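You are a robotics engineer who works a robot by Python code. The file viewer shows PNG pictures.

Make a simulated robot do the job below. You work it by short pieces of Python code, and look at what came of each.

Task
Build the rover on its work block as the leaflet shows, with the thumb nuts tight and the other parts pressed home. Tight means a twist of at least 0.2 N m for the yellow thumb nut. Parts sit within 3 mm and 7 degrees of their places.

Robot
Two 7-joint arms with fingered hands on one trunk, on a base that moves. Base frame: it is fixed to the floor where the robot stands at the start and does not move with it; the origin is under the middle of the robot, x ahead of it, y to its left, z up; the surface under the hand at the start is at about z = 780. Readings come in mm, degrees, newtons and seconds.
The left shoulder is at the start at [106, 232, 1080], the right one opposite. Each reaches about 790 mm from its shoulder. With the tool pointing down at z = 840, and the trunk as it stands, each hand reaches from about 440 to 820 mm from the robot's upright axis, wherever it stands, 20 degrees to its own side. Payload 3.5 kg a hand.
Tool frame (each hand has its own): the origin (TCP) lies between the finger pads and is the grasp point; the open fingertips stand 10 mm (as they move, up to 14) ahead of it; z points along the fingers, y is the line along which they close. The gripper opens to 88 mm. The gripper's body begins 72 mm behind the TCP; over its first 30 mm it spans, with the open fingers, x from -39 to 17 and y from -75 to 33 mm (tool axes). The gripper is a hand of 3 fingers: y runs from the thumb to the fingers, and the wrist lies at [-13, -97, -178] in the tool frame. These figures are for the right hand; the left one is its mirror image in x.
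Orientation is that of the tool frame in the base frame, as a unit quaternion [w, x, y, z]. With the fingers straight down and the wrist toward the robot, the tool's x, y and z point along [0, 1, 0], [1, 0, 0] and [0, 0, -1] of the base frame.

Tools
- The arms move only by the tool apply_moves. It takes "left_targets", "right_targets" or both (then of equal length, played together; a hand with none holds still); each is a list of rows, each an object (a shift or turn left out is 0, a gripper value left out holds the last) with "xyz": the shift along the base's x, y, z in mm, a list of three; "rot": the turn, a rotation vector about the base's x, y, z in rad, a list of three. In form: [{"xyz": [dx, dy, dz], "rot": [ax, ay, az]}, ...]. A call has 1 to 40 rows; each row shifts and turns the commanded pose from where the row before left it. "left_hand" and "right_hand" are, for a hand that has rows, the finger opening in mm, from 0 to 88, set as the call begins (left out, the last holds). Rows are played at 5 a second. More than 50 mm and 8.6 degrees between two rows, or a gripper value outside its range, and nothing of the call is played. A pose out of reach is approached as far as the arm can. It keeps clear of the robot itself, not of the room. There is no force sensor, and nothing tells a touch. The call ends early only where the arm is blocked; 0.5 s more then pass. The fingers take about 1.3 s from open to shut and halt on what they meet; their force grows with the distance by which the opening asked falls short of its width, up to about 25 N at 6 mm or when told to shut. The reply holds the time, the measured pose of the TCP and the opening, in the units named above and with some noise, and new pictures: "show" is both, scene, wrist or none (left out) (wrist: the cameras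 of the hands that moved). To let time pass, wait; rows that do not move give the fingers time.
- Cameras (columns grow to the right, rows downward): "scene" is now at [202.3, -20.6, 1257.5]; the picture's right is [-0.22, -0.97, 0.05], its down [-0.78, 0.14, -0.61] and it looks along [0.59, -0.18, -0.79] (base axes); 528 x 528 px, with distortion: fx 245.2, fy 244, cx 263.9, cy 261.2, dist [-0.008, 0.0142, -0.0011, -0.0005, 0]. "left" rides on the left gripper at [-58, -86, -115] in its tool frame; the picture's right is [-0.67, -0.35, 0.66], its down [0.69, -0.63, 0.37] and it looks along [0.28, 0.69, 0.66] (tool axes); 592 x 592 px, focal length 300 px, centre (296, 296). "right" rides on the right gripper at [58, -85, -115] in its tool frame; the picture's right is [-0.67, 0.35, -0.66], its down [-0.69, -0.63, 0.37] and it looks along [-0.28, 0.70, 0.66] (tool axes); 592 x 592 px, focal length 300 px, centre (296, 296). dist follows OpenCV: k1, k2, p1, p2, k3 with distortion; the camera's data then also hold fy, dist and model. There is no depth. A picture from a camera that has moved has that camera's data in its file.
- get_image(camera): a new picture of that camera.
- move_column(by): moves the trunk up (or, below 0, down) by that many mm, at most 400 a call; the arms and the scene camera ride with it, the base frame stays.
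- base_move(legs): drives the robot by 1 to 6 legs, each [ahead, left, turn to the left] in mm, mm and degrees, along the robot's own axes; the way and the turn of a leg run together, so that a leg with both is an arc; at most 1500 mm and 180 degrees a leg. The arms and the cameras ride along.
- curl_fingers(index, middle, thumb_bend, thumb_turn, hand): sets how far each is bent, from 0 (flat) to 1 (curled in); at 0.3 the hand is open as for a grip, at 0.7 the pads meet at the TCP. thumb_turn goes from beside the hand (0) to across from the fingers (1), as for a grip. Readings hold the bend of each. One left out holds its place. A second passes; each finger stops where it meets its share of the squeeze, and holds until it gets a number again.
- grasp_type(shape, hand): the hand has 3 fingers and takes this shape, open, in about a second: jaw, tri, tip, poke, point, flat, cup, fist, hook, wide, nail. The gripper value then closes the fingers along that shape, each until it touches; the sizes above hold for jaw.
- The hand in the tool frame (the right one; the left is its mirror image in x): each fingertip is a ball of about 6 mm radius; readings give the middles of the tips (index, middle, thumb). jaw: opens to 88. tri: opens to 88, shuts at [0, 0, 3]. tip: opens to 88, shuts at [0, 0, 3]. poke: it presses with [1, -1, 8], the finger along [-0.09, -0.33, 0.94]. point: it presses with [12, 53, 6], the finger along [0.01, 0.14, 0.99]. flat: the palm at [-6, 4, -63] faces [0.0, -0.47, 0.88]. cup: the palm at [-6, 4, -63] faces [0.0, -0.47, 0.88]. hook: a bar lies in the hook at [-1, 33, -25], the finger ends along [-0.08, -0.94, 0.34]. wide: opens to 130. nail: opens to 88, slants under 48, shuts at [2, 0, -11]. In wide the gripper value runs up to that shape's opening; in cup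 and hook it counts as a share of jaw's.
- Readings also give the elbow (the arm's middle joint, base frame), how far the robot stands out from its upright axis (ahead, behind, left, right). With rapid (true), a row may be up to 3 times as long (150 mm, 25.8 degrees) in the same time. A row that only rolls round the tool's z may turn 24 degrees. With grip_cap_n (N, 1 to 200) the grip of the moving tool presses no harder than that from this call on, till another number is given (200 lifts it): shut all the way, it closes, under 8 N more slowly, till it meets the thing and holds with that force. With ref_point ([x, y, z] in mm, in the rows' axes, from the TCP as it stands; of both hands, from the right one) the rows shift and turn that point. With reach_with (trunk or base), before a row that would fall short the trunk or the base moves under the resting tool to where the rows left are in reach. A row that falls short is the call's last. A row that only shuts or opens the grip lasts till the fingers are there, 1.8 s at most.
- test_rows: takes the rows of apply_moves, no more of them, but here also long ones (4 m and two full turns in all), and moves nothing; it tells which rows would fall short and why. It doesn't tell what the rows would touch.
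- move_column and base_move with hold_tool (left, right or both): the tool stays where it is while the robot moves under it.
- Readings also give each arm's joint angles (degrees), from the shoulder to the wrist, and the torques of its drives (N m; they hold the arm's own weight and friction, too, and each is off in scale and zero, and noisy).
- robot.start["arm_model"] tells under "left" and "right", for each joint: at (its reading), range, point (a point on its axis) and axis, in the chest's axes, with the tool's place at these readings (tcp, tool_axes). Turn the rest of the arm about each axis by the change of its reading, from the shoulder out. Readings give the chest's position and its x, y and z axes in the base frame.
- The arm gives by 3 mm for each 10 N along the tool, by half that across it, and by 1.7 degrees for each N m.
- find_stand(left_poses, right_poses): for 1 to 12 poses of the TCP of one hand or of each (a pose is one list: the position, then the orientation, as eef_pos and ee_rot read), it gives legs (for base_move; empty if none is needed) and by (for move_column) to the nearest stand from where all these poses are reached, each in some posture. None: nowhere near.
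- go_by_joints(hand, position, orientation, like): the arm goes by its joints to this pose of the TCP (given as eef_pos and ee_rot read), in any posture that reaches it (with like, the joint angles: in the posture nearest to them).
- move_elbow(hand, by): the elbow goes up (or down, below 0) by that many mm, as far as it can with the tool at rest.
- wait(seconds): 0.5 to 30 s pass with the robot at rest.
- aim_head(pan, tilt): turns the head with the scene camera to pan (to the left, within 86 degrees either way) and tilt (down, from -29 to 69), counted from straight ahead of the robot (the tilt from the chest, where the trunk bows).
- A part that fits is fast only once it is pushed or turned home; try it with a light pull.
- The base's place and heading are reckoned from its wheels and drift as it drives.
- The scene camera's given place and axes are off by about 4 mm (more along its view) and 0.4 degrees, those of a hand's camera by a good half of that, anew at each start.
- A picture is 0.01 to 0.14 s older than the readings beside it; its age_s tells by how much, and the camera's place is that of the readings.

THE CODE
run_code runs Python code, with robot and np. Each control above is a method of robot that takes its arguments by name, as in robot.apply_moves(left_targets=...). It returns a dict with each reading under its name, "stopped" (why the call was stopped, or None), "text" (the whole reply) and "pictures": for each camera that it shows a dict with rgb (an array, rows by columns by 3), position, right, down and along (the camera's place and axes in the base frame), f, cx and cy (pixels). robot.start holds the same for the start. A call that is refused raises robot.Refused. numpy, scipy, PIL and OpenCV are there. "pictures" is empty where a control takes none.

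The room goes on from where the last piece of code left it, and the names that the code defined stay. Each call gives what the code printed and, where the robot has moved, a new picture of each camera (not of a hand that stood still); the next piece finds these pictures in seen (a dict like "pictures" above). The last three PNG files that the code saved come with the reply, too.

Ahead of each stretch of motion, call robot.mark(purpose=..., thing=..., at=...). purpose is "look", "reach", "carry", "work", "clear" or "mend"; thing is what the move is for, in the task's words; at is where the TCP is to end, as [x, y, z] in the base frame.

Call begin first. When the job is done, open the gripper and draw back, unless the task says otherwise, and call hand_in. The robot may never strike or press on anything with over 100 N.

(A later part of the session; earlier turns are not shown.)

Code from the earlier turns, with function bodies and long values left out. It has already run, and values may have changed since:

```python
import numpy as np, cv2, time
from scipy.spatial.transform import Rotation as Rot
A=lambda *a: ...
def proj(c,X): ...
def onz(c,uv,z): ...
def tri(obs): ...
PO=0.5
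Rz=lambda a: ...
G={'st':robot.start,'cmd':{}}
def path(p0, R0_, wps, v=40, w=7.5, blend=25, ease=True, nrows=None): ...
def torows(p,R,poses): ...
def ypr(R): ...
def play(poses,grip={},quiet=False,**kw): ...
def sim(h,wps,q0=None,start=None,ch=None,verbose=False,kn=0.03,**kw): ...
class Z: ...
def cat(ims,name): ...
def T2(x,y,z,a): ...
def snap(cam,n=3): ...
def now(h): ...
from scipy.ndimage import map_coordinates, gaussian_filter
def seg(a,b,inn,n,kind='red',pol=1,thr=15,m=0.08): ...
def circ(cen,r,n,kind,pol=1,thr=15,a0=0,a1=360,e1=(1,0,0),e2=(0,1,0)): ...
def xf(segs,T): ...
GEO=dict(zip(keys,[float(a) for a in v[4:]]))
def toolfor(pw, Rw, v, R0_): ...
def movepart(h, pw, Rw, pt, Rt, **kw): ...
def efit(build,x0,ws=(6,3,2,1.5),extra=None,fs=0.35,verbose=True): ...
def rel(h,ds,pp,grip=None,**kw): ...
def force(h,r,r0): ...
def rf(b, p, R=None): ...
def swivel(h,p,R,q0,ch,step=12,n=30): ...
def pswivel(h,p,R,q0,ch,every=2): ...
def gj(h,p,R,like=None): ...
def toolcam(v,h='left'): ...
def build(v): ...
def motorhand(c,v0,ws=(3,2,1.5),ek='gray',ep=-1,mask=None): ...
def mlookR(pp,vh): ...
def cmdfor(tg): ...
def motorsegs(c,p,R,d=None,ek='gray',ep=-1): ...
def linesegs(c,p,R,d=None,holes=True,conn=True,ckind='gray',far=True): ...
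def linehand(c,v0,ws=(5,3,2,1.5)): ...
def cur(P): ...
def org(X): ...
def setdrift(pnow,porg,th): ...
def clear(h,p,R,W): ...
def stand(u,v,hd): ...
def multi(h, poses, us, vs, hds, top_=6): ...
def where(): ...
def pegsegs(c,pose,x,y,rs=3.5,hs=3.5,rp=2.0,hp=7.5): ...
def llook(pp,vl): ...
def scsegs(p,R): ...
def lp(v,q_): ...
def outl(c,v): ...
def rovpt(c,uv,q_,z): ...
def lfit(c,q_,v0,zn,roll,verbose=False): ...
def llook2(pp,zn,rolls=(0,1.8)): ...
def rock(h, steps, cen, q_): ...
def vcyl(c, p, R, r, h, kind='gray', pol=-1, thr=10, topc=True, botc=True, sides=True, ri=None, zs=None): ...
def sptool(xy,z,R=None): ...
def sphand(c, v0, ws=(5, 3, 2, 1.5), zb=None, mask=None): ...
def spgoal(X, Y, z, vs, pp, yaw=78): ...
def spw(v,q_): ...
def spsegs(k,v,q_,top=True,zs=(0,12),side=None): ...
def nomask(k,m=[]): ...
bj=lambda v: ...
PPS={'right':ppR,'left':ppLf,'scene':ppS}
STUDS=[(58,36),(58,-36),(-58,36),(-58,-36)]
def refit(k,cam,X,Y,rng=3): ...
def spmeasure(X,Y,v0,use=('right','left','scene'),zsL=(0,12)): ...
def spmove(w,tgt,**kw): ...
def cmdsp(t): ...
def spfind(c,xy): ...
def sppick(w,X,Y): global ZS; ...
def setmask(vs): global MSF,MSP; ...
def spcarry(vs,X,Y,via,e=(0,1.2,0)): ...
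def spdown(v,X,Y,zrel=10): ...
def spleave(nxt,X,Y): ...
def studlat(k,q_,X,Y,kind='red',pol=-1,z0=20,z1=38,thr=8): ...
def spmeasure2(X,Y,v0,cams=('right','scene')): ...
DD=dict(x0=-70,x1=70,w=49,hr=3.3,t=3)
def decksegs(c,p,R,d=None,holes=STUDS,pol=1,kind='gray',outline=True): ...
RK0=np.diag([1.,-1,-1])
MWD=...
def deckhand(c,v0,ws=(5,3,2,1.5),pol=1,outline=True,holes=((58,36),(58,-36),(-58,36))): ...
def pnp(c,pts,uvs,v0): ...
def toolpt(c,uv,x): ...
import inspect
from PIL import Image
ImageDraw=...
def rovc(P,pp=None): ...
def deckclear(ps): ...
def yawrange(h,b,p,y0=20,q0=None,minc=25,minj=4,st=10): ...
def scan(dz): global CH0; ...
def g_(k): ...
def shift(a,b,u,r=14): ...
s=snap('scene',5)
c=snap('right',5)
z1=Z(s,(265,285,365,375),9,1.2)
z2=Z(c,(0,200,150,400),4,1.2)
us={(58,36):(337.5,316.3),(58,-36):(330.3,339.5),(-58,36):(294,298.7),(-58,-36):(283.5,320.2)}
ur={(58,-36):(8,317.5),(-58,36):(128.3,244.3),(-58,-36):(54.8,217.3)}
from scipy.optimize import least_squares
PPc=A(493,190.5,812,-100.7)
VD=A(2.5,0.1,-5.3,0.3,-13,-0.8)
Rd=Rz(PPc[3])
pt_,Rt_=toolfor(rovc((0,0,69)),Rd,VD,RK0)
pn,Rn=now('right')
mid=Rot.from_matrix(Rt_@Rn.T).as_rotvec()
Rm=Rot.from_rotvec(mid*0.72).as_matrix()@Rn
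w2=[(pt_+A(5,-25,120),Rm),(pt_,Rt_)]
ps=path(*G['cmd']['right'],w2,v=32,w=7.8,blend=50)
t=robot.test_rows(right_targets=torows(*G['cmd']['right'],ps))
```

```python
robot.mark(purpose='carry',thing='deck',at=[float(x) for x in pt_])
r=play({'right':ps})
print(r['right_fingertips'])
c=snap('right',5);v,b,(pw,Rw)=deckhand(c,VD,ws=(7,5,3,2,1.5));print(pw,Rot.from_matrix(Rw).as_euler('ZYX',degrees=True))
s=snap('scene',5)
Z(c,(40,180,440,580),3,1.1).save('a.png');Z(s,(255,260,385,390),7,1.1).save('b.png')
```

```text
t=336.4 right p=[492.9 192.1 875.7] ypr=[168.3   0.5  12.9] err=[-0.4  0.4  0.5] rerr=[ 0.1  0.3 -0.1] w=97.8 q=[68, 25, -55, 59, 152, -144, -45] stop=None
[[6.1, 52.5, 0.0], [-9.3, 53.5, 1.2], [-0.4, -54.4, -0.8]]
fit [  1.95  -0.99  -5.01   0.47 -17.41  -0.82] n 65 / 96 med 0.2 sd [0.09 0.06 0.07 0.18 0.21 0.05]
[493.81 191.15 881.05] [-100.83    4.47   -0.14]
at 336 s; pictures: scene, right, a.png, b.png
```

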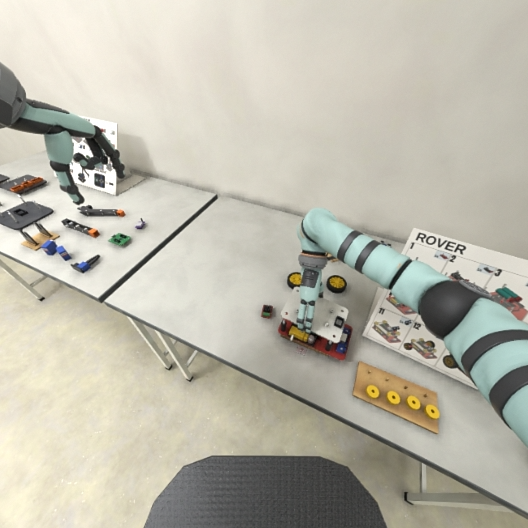

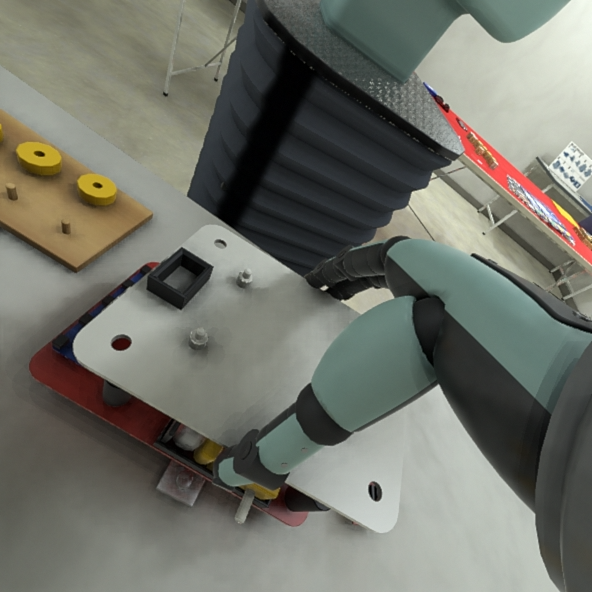

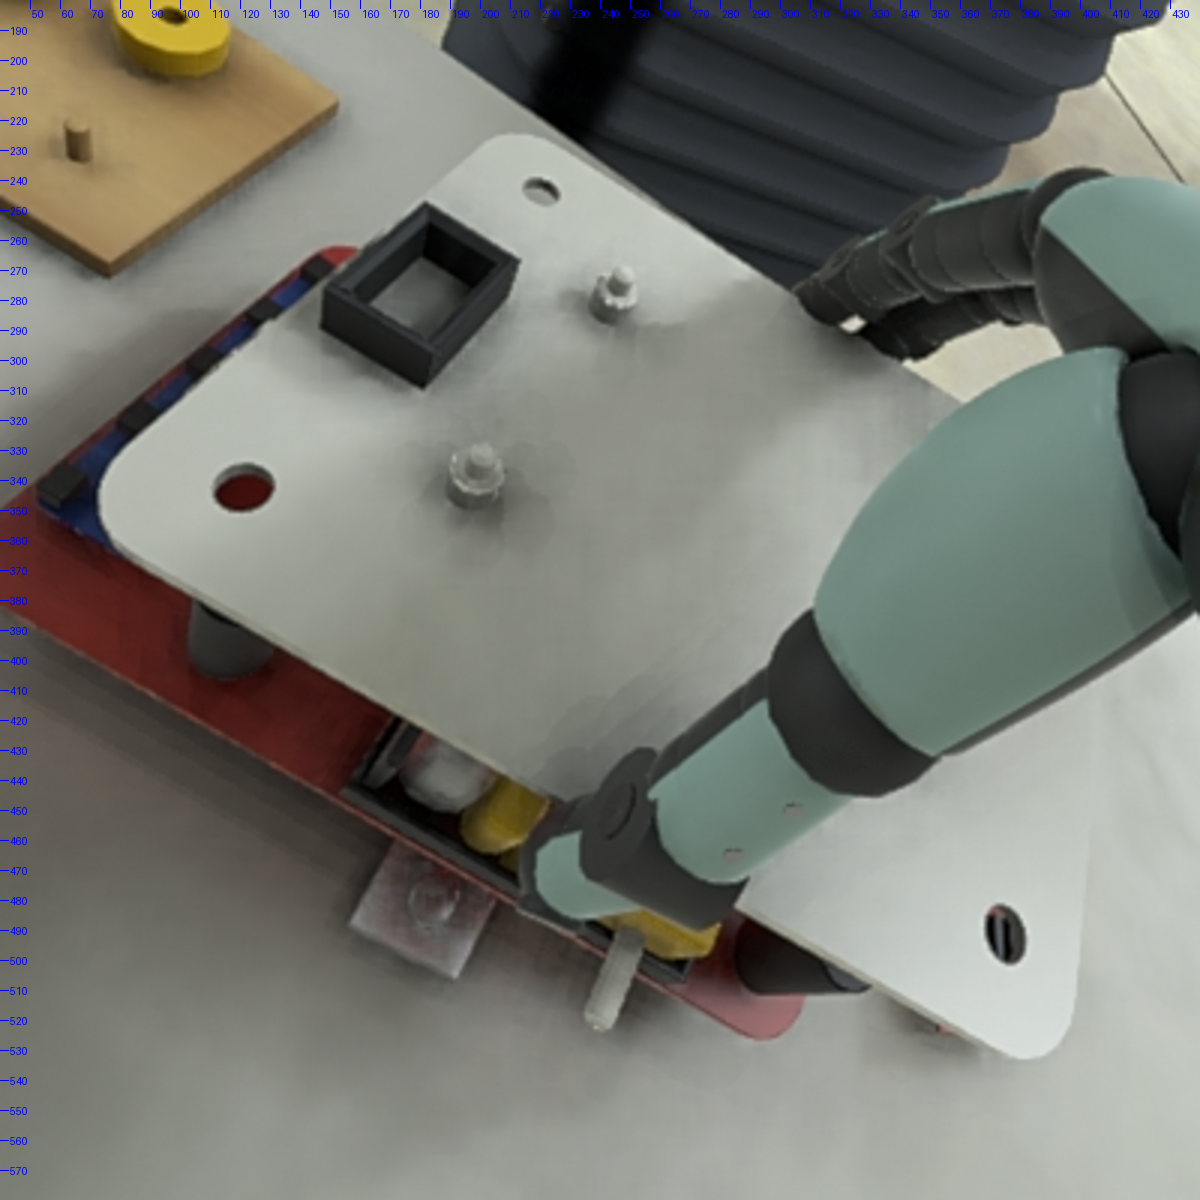

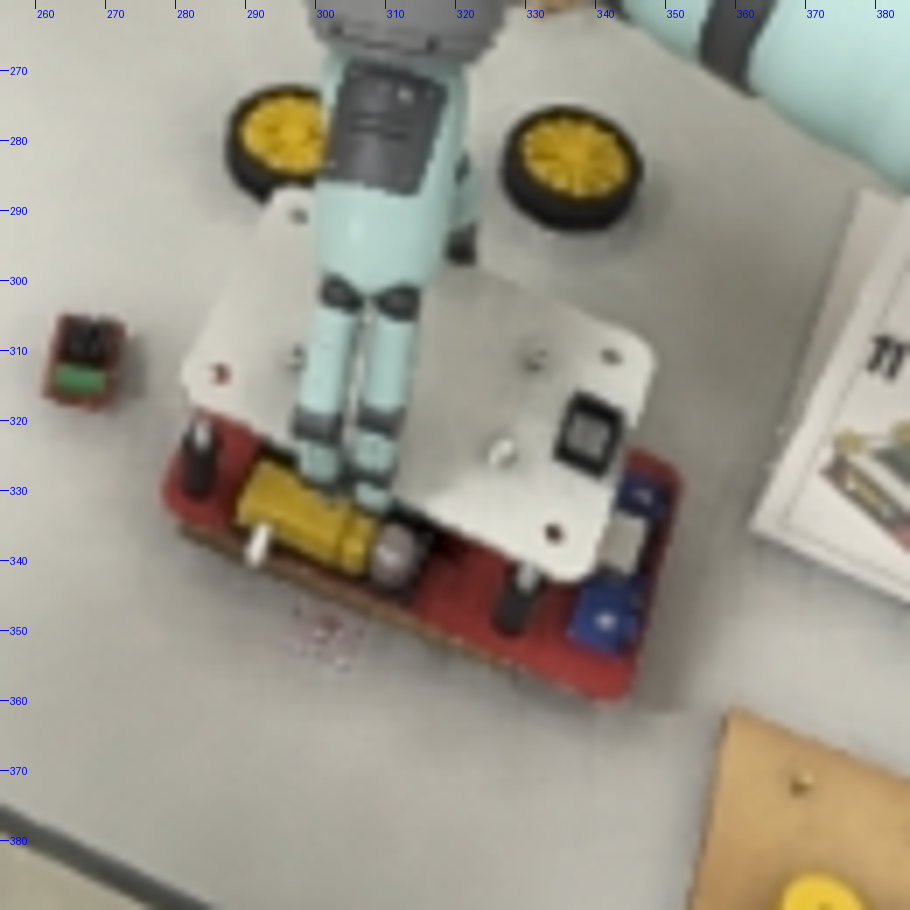

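```python
def relpose(pp,w):
    # w: deck pose in rover frame (x,y,z,yaw,pitch,roll)
    return rovc(w[:3],pp),Rz(pp[3])@Rot.from_euler('ZYX',w[3:6],degrees=True).as_matrix()
def lowvis_r(k,pp):
    x0,x1,w=GEO['x0'],GEO['x1'],GEO['pw'];cam=Rz(-pp[3])@(k['position']-pp[:3])
    S=[seg((x1,-w+10,0 if cam[0]<x1 else -3),(x1,w-10,0 if cam[0]<x1 else -3),(-1,0,0),16),seg((25,w,-3),(x1-10,w,-3),(0,-1,0),14),seg((x0+9,w,-3),(-45,w,-3),(0,-1,0),5)]
    return xf(S,T2(*pp))
print(GEO)
cp_=nomask(c)
pr=efit(lambda p:[(cp_,lowvis_r(cp_,p)+vcyl(cp_,rovc((58,36,0),p),Rz(p[3]),6.75,30.8,'red',-1,8,topc=False,sides=False)+vcyl(cp_,rovc((-58,36,0),p),Rz(p[3]),6.75,30.8,'red',-1,8,topc=False,sides=False))],PPc,ws=(5,3,2,1.5))
z=Z(c,(10,230,340,560),4,1.4)
def dots(z,c,P,col=(0,255,0),box=None,k=None,r=1.5):
    d=ImageDraw.Draw(z.im)
    for u in proj(c,np.atleast_2d(P)):
        x,y=(u[0]-box[0])*k,(u[1]-box[1])*k
        d.ellipse((x-r,y-r,x+r,y+r),fill=col)
print(PO)
for s_ in lowvis_r(cp_,pr)+vcyl(cp_,rovc((58,36,0),pr),Rz(pr[3]),6.75,30.8)+vcyl(cp_,rovc((-58,36,0),pr),Rz(pr[3]),6.75,30.8): dots(z,c,s_[0],box=(10,230),k=4)
for s_ in b(v)[0][1]: dots(z,c,s_[0],(255,0,0),box=(10,230),k=4)
z.save('a.png')
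print(Rz(-pr[3])@(pw-pr[:3]))
```

```text
{'x0': -69.8204430339885, 'x1': 99.52788533663323, 'pw': 48.73454508581265, 'hx0': -42.293390432639384, 'hx1': 34.94183948901703, 'hw': 22.04939086492828, 'hh': 4.503550742049483, 'ht': 1.8557381182214234, 'mx0': -40.241582464208996, 'mx1': 24.370683663000055, 'my0': 26.856153955228944, 'my1': 46.413775821544014, 'mh': 7.476455854222657, 'mt': 1.981601740247986}
fit [ 490.99  191.95  808.55 -100.45] n 22 / 53 med 0.21 sd [0.09 0.11 0.29 0.05]
0.5
[ 0.27  2.92 72.5 ]
at 336 s; pictures: a.png
```

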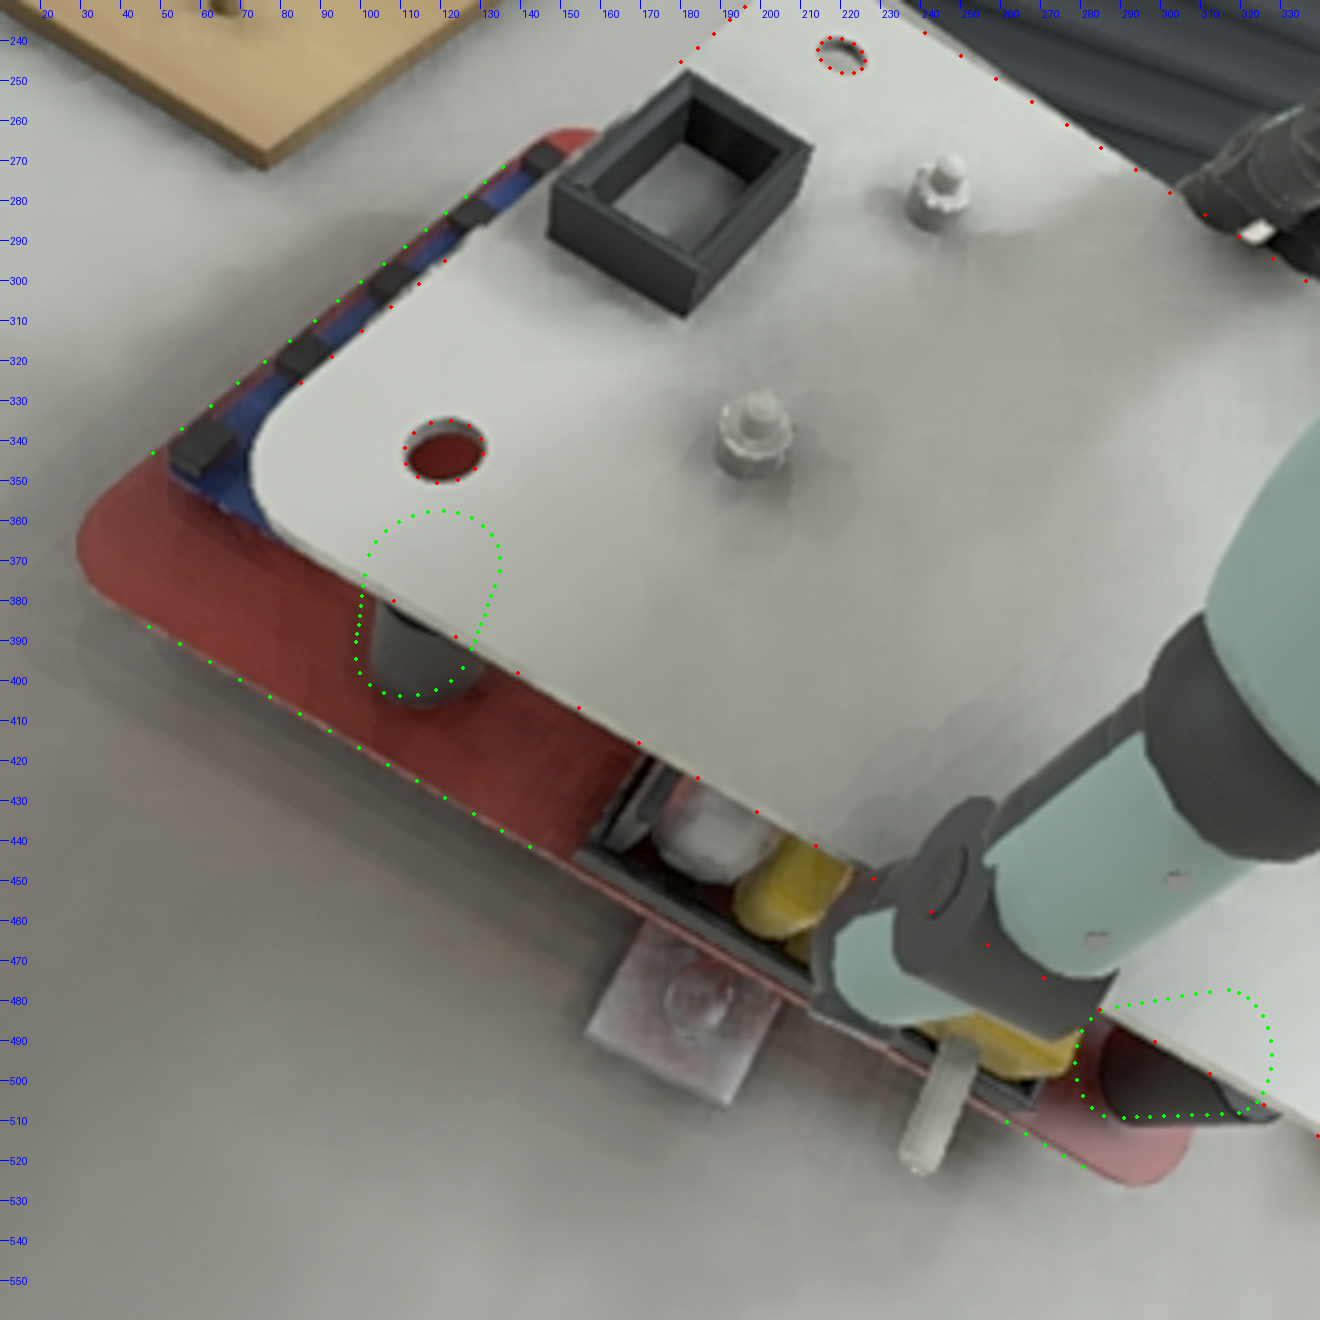

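```python
def deckpoly(k,pw,Rw,m=1.5):
    P=np.array([(DD['x1']+m,DD['w']+m,-3),(DD['x1']+m,-DD['w']-m,0),(DD['x0']-m,-DD['w']-m,0),(DD['x0']-m,DD['w']+m,-3)])
    return proj(k,pw+P@Rw.T).tolist()
km=nomask(c,[deckpoly(c,pw,Rw,0.5)]+MWD)
def lowvis_r(k,pp,cr=10,dark=True):
    x0,x1,w=GEO['x0'],GEO['x1'],GEO['pw'];cam=Rz(-pp[3])@(k['position']-pp[:3])
    S=[seg((x1,-w+10,0),(x1,w-10,0),(-1,0,0),16,'red',1,6),seg((25,w,-3),(x1-10,w,-3),(0,-1,0),14,'red',1,6),seg((x0+9,w,-3),(-45,w,-3),(0,-1,0),5,'red',1,6),
       circ((x1-cr,w-cr,0),cr,5,'red',1,6,0,40),circ((x0+cr,w-cr,-1),cr,6,'red',1,6,110,185)]
    S=xf(S,T2(*pp))
    S+=vcyl(k,rovc((58,36,0),pp),Rz(pp[3]),6.75,30.8,'red',-1,6,topc=False,zs=(0,12))+vcyl(k,rovc((-58,36,0),pp),Rz(pp[3]),6.75,30.8,'gray',-1,8,topc=False,zs=(0,30))
    return S
pr=efit(lambda p:[(km,lowvis_r(km,p))],A(493,191.5,812,-100.5),ws=(6,4,3,2,1.5))
z=Z(c,(10,230,340,560),4,1.4)
for s_ in lowvis_r(km,pr): dots(z,c,s_[0],box=(10,230),k=4)
z.save('a.png')
print(Rz(-pr[3])@(pw-pr[:3]))
```

```text
fit [ 491.98  193.39  813.2  -100.32] n 71 / 96 med 0.19 sd [0.03 0.04 0.09 0.03]
[ 1.88  2.2  67.85]
at 336 s; pictures: a.png
```

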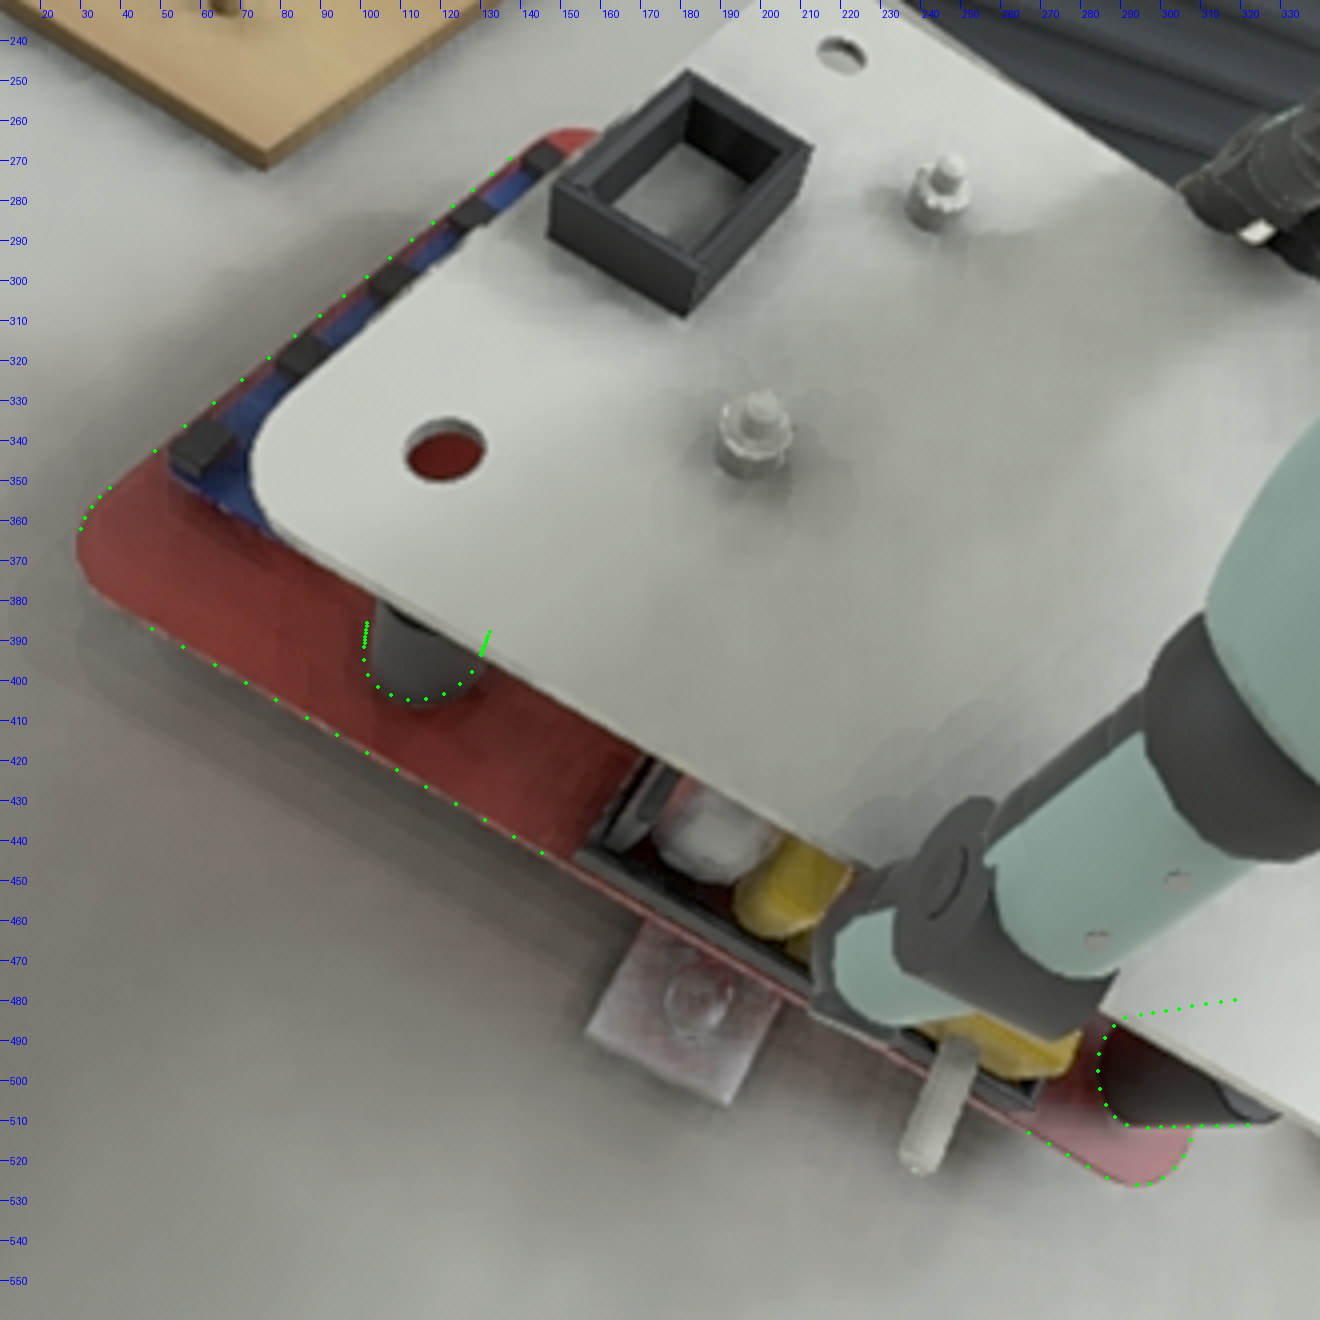

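```python
ps_=least_squares(lambda w:np.r_[np.concatenate([proj(s,rovc((*k,44),w))-A(u) for k,u in us.items()]),(w[2]-814)*1],PPc).x
uh={(58,36):(342.2,311.0),(58,-36):(334.0,336.2),(-58,-36):(286.5,313.3),(-58,36):(297.7,290.7)}
for k,u in uh.items():
    zz=67.85-k[0]*np.sin(np.radians(4.47))
    print(k,(Rz(-ps_[3])@(onz(s,u,ps_[2]+zz)-ps_[:3])-A(*k,0)).round(1),(Rz(-pr[3])@(pw+Rw@A(*k,0)-pr[:3])-A(*k,0)).round(1))
```

```text
(58, 36) [ 5.9  4.1 63.3] [ 2.   1.7 63.2]
(58, -36) [ 5.3  1.8 63.3] [ 1.4  1.7 63.4]
(-58, -36) [ 3.7  4.6 72.4] [ 1.7  2.7 72.5]
(-58, 36) [ 3.7  7.8 72.4] [ 2.4  2.7 72.3]
at 336 s; pictures: none, as the robot has not moved
```

```python
PPS['right']=pr.copy()
ptg,Rtg=relpose(pr,A(-0.3,-0.2,51.5,0,2.0,0))
robot.mark(purpose='carry',thing='deck',at=[float(x) for x in toolfor(ptg,Rtg,v,RK0)[0]])
r0=G['st']
r=movepart('right',pw,Rw,ptg,Rtg,v=8,nrows=3)
print(r['right_fingertips'],force('right',r,r0))
def dmeas(v,pr,show=True,ws=(7,5,3,2,1.5)):
    c=snap('right',5);v,b,(pw,Rw)=deckhand(c,v,ws=ws)
    km=nomask(c,[deckpoly(c,pw,Rw,0.5)]+MWD)
    pr2=efit(lambda p:[(km,lowvis_r(km,p))],pr,ws=(3,2,1.5),extra=lambda p:np.r_[(p[2]-pr[2])*1.0])
    e=Rot.from_matrix(Rz(-pr2[3])@Rw).as_euler('ZYX',degrees=True)
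    print('deck in rover',(Rz(-pr2[3])@(pw-pr2[:3])).round(2),e.round(2))
    for k in STUDS: print(k,(Rz(-pr2[3])@(pw+Rw@A(*k,0)-pr2[:3])-A(*k,0)).round(1))
    if show:
        ims=[]
        for k in [(58,36),(58,-36),(-58,36)]:
            u=proj(c,pw+Rw@A(*k,0)).round().astype(int);bx=(u[0]-22,u[1]-22,u[0]+22,u[1]+22);z=Z(c,bx,14,1.2)
            dots(z,c,circ(rovc((*k,44),pr2),2.9,24,'gray')[0],box=bx,k=14);ims.append(z.im)
        cat(ims,'a.png')
    return c,v,pw,Rw,pr2
c,v,pw,Rw,pr=dmeas(v,pr)
```

```text
t=337.7 right p=[491.7 192.4 858.8] ypr=[169.2   0.2  15.3] err=[ 0.4 -1.6 -0.1] rerr=[0.2 0.2 0.2] w=97.8 q=[68, 22, -56, 55, 151, -145, -46] stop=None
[[6.1, 52.5, 0.0], [-9.3, 53.5, 1.2], [-0.4, -54.4, -0.8]] [-0.5 -0.3  1. ]
fit [  1.92  -1.    -5.02   0.32 -17.85  -0.83] n 67 / 96 med 0.16 sd [0.08 0.05 0.07 0.15 0.17 0.05]
fit [ 492.62  192.01  811.94 -100.4 ] n 61 / 96 med 0.23 sd [0.03 0.04 0.1  0.03]
deck in rover [ 0.32  0.07 52.19] [ 0.42  2.5  -0.01]
(58, 36) [ 0.   0.5 49.7]
(58, -36) [ 0.5  0.5 49.7]
(-58, 36) [ 0.1 -0.4 54.7]
(-58, -36) [ 0.6 -0.4 54.7]
at 338 s; pictures: scene, right, a.png
```

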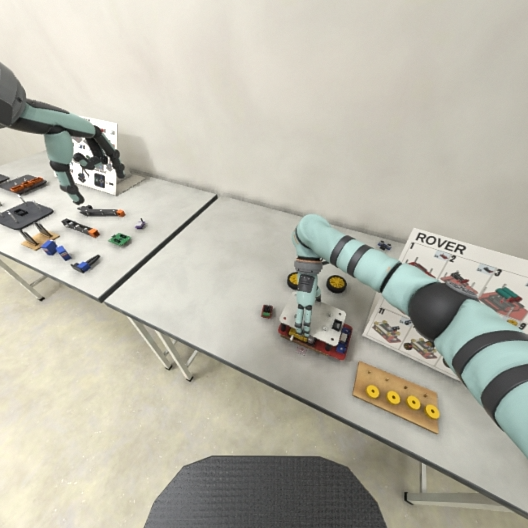

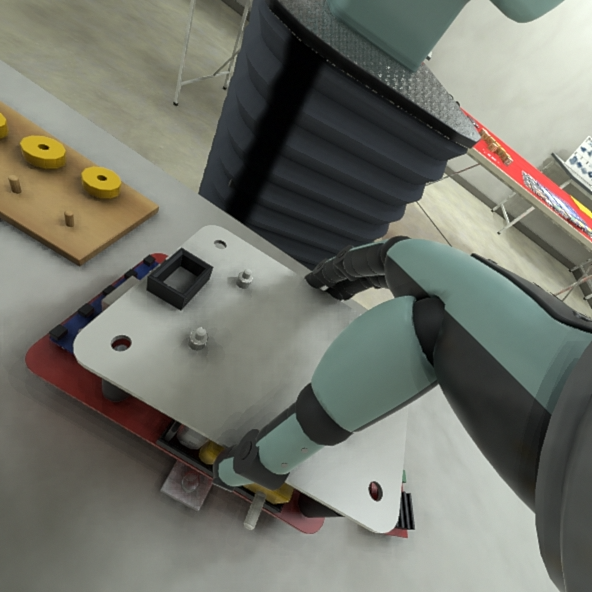

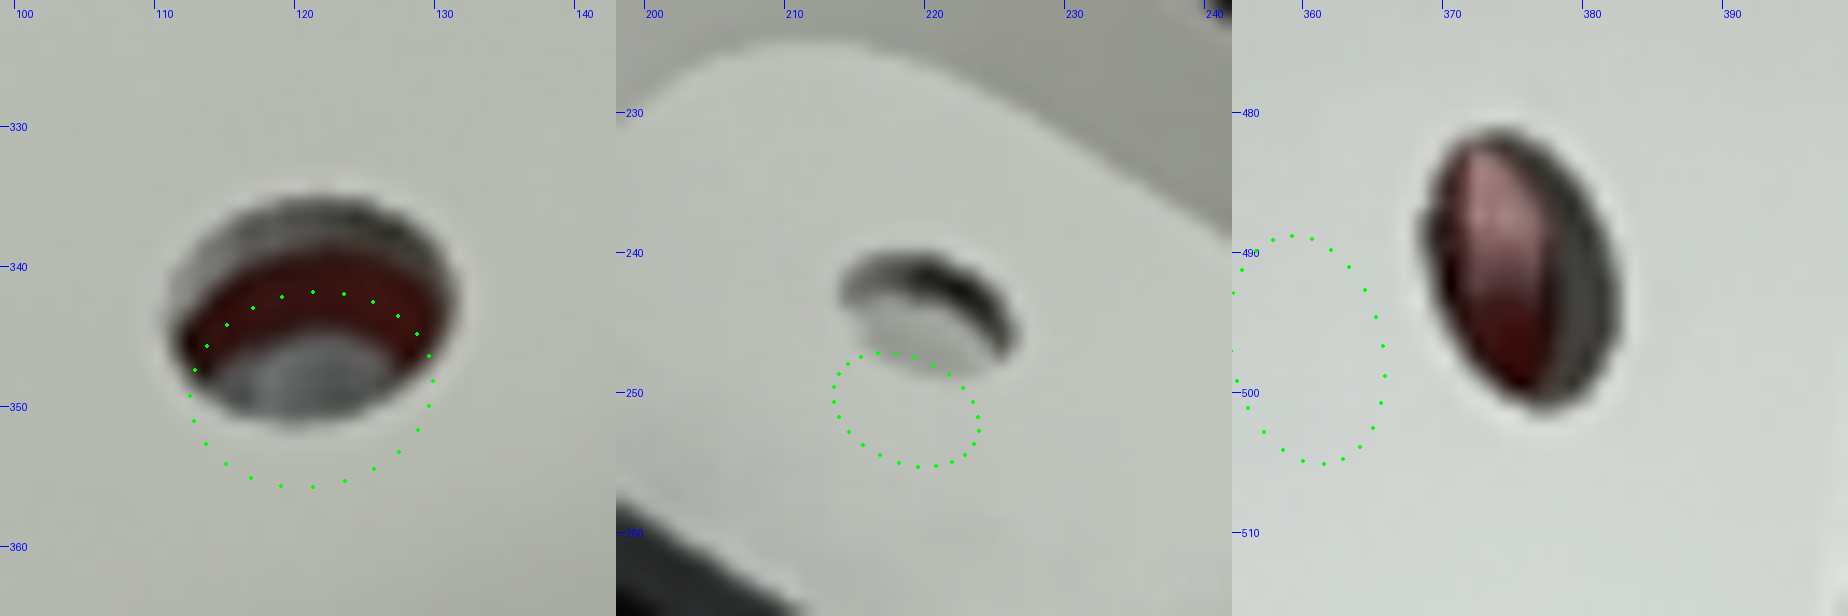

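```python
ptg,Rtg=relpose(pr,A(0.0,0.4,48.0,0,2.0,0))
r0=G['st']
r=movepart('right',pw,Rw,ptg,Rtg,v=4,nrows=2)
print(r['right_fingertips'],force('right',r,r0))
c,v,pw,Rw,pr=dmeas(v,pr)
```

```text
t=338.7 right p=[490.5 193.3 855. ] ypr=[168.7   0.1  15.8] err=[-1.2 -1.   0.3] rerr=[0.1 0.1 0.1] w=97.8 q=[68, 22, -56, 54, 150, -144, -46] stop=None
[[6.1, 52.5, 0.0], [-9.3, 53.5, 1.2], [-0.4, -54.4, -0.8]] [ 1.1  0.8 -2.3]
fit [  2.01  -0.99  -5.06   0.14 -16.96  -0.77] n 67 / 96 med 0.19 sd [0.08 0.06 0.07 0.14 0.16 0.05]
fit [ 491.65  193.46  811.73 -100.27] n 60 / 96 med 0.23 sd [0.03 0.04 0.09 0.03]
deck in rover [ 0.97 -0.07 48.68] [-0.29  1.12 -0.07]
(58, 36) [ 1.1 -0.4 47.5]
(58, -36) [ 0.8 -0.4 47.6]
(-58, 36) [ 1.2  0.2 49.8]
(-58, -36) [ 0.8  0.2 49.9]
at 339 s; pictures: scene, right, a.png
```

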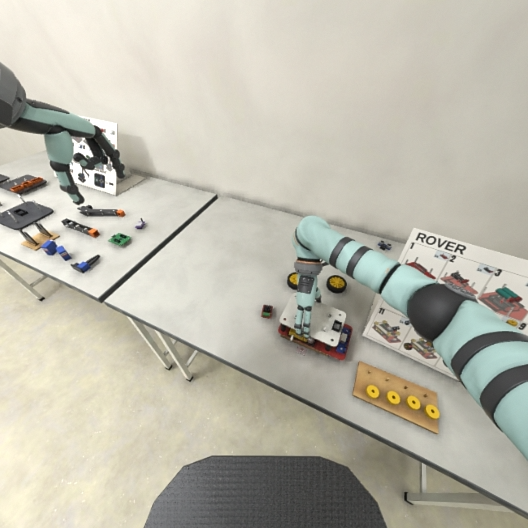

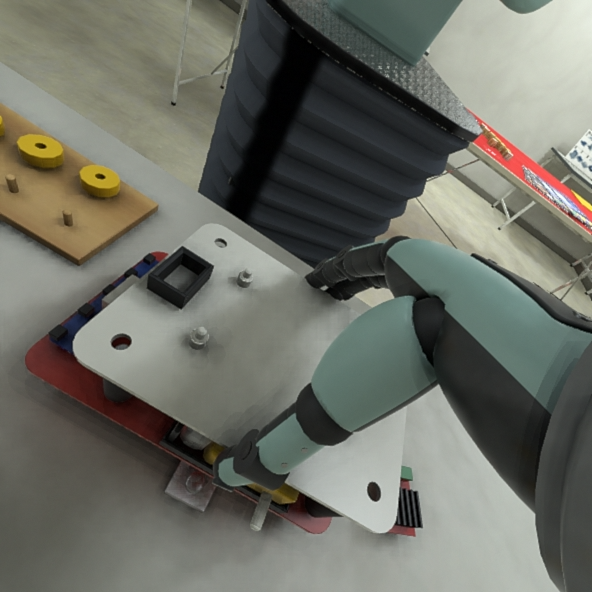

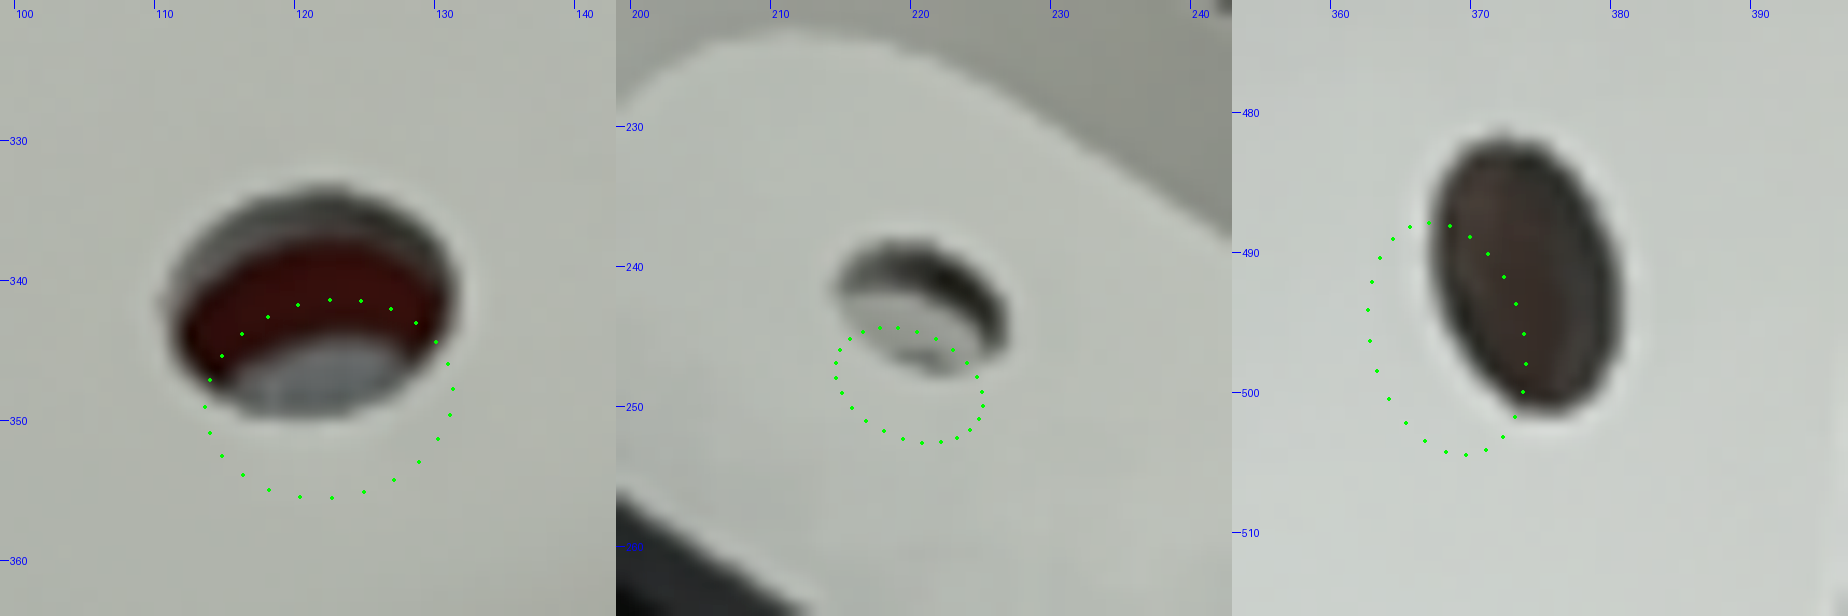

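```python
def holeview(c,pw,Rw,k,t=3.0,S=40,R_=5):
    # rectified view on the plane of the deck's underside, deck axes: X right, Y up
    g=(np.arange(2*R_*S)+.5)/S-R_;X,Y=np.meshgrid(g,-g);P=pw+(np.stack([X+k[0],Y+k[1],-t+0*X],-1))@Rw.T
    u=proj(c,P)-PO;im=np.stack([map_coordinates(c['rgb'][...,i].astype(float),[u[...,1],u[...,0]],order=3) for i in range(3)],-1)
    I=Image.fromarray(np.clip(im*1.4,0,255).astype('uint8'));d=ImageDraw.Draw(I);m=R_*S
    for r_,col in ((DD['hr'],(0,255,0)),):
        d.ellipse((m-r_*S,m-r_*S,m+r_*S,m+r_*S),outline=col)
    for i in range(-R_,R_+1):
        d.line((m+i*S,0,m+i*S,8),fill=(0,0,255));d.line((0,m+i*S,8,m+i*S),fill=(0,0,255))
    d.line((m-6,m,m+6,m),fill=(0,255,0));d.line((m,m-6,m,m+6),fill=(0,255,0))
    return I
cam=Rw.T@(c['position']-pw);print(cam)
for k in [(58,36),(58,-36),(-58,36)]: print(k,((cam-A(*k,0))/cam[2]).round(2))
cat([holeview(c,pw,Rw,k,S=60) for k in [(58,36),(58,-36),(-58,36)]],'a.png')
```

```text
[ 23.21  80.4  116.63]
(58, 36) [-0.3   0.38  1.  ]
(58, -36) [-0.3  1.   1. ]
(-58, 36) [0.7  0.38 1.  ]
at 339 s; pictures: a.png
```

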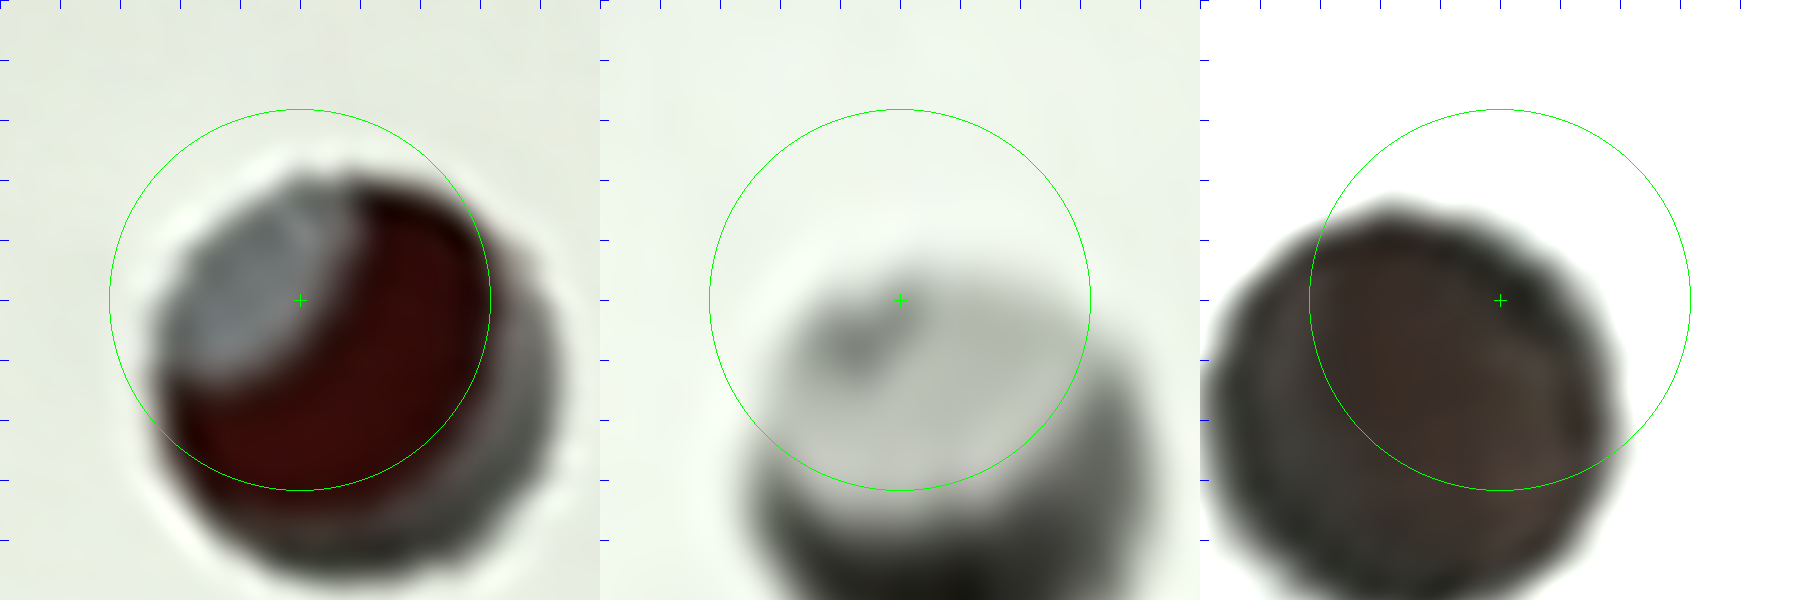

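```python
r0=G['st']
r=rel('right',[(-0.8,0.6,0),(-1.4,1.0,-0.3),(-1.4,1.0,-1.5)],pr)
print(r['right_fingertips'],force('right',r,r0))
c,v,pw,Rw,pr=dmeas(v,pr,show=False)
cat([holeview(c,pw,Rw,k,S=60) for k in [(58,36),(58,-36),(-58,36)]],'a.png')
```

```text
t=339.7 right p=[490.8 193.3 854.1] ypr=[168.6   0.1  15.9] err=[-2.1 -2.2  0.9] rerr=[0.1 0.  0.1] w=97.8 q=[68, 22, -56, 53, 149, -144, -47] stop=None
[[6.1, 52.5, 0.0], [-9.3, 53.5, 1.2], [-0.4, -54.4, -0.8]] [-0.1 -0.7  0.7]
fit [  2.05  -0.98  -4.96   0.07 -18.43  -0.82] n 68 / 96 med 0.16 sd [0.08 0.05 0.07 0.13 0.16 0.05]
fit [ 491.27  192.8   811.41 -100.29] n 43 / 96 med 0.2 sd [0.03 0.05 0.13 0.03]
deck in rover [ 0.24  0.41 48.03] [-0.28  2.58 -0.08]
(58, 36) [ 0.4  0.1 45.4]
(58, -36) [ 0.   0.1 45.5]
(-58, 36) [ 0.5  0.7 50.6]
(-58, -36) [ 0.1  0.7 50.7]
at 340 s; pictures: scene, a.png
```

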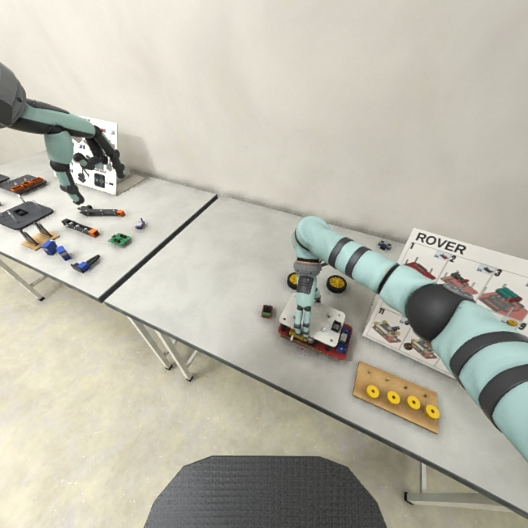

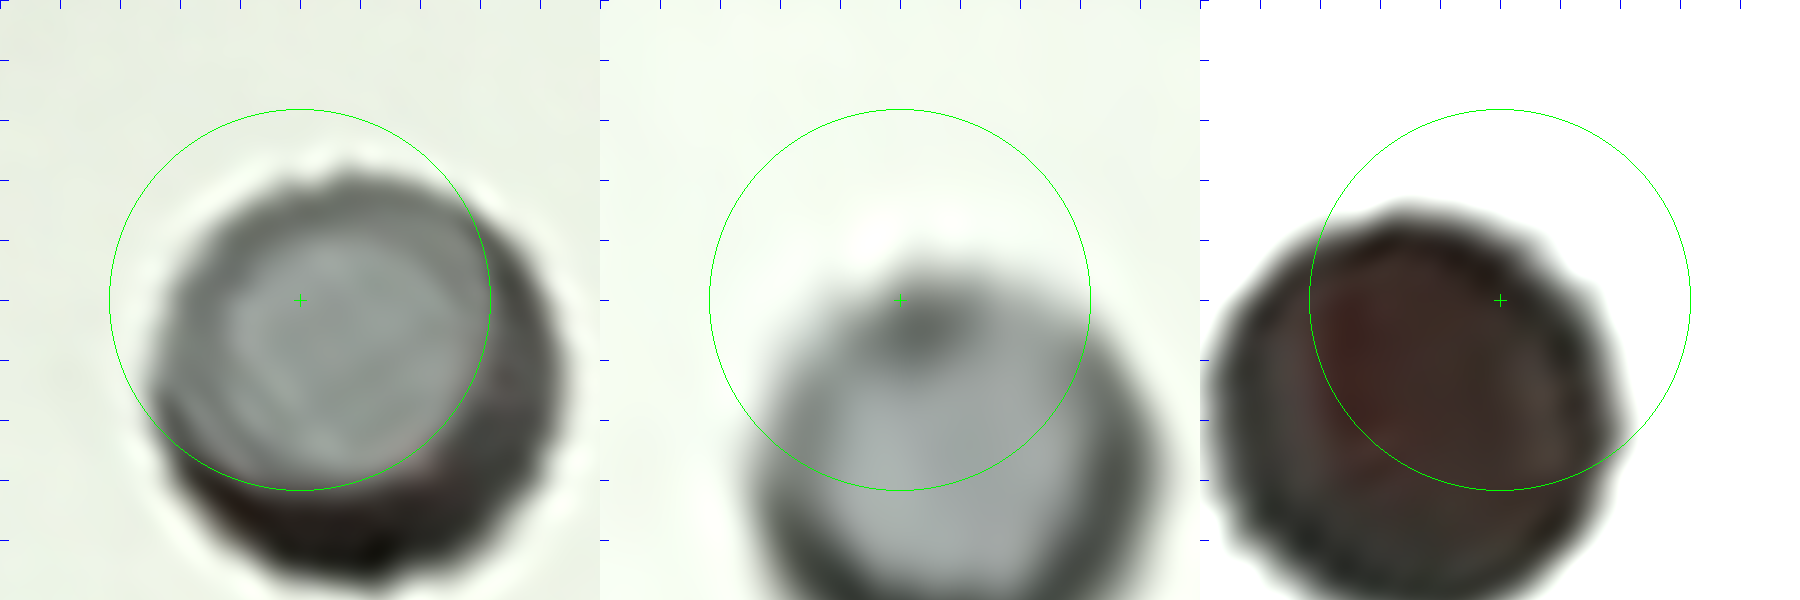

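```python
r0=G['st']
r=rock('right',[((0,0,-2),(0,0,0.2)),((0,0,-4.5),(0,0,0.3)),((0,0,-7),(0,0,0.3))],rovc((58,0,44),pr),pr)
print(r['right_fingertips'],force('right',r,r0))
c,v,pw,Rw,pr=dmeas(v,pr,show=False)
cat([holeview(c,pw,Rw,k,S=40,R_=7) for k in [(58,36),(58,-36),(-58,36)]],'a.png')
```

```text
t=340.5 right p=[491.6 194.2 846.2] ypr=[168.6   0.1  15.9] err=[-1.  -1.3 -0. ] rerr=[ 0.1  0.1 -0.2] w=97.8 q=[67, 21, -56, 52, 148, -144, -48] stop=None
[[6.1, 52.5, 0.0], [-9.3, 53.5, 1.2], [-0.4, -54.4, -0.8]] [-1.   0.1  0.5]
fit [  1.88  -1.11  -5.18   0.3  -17.27  -1.  ] n 55 / 96 med 0.24 sd [0.09 0.06 0.09 0.15 0.18 0.05]
fit [ 492.3   192.4   811.36 -100.33] n 49 / 96 med 0.24 sd [0.03 0.04 0.09 0.03]
deck in rover [-1.21  0.1  40.3 ] [-0.02  1.42  0.08]
(58, 36) [-1.2  0.1 38.9]
(58, -36) [-1.2  0.1 38.8]
(-58, 36) [-1.2  0.1 41.8]
(-58, -36) [-1.2  0.1 41.7]
at 341 s; pictures: scene, right, a.png
```

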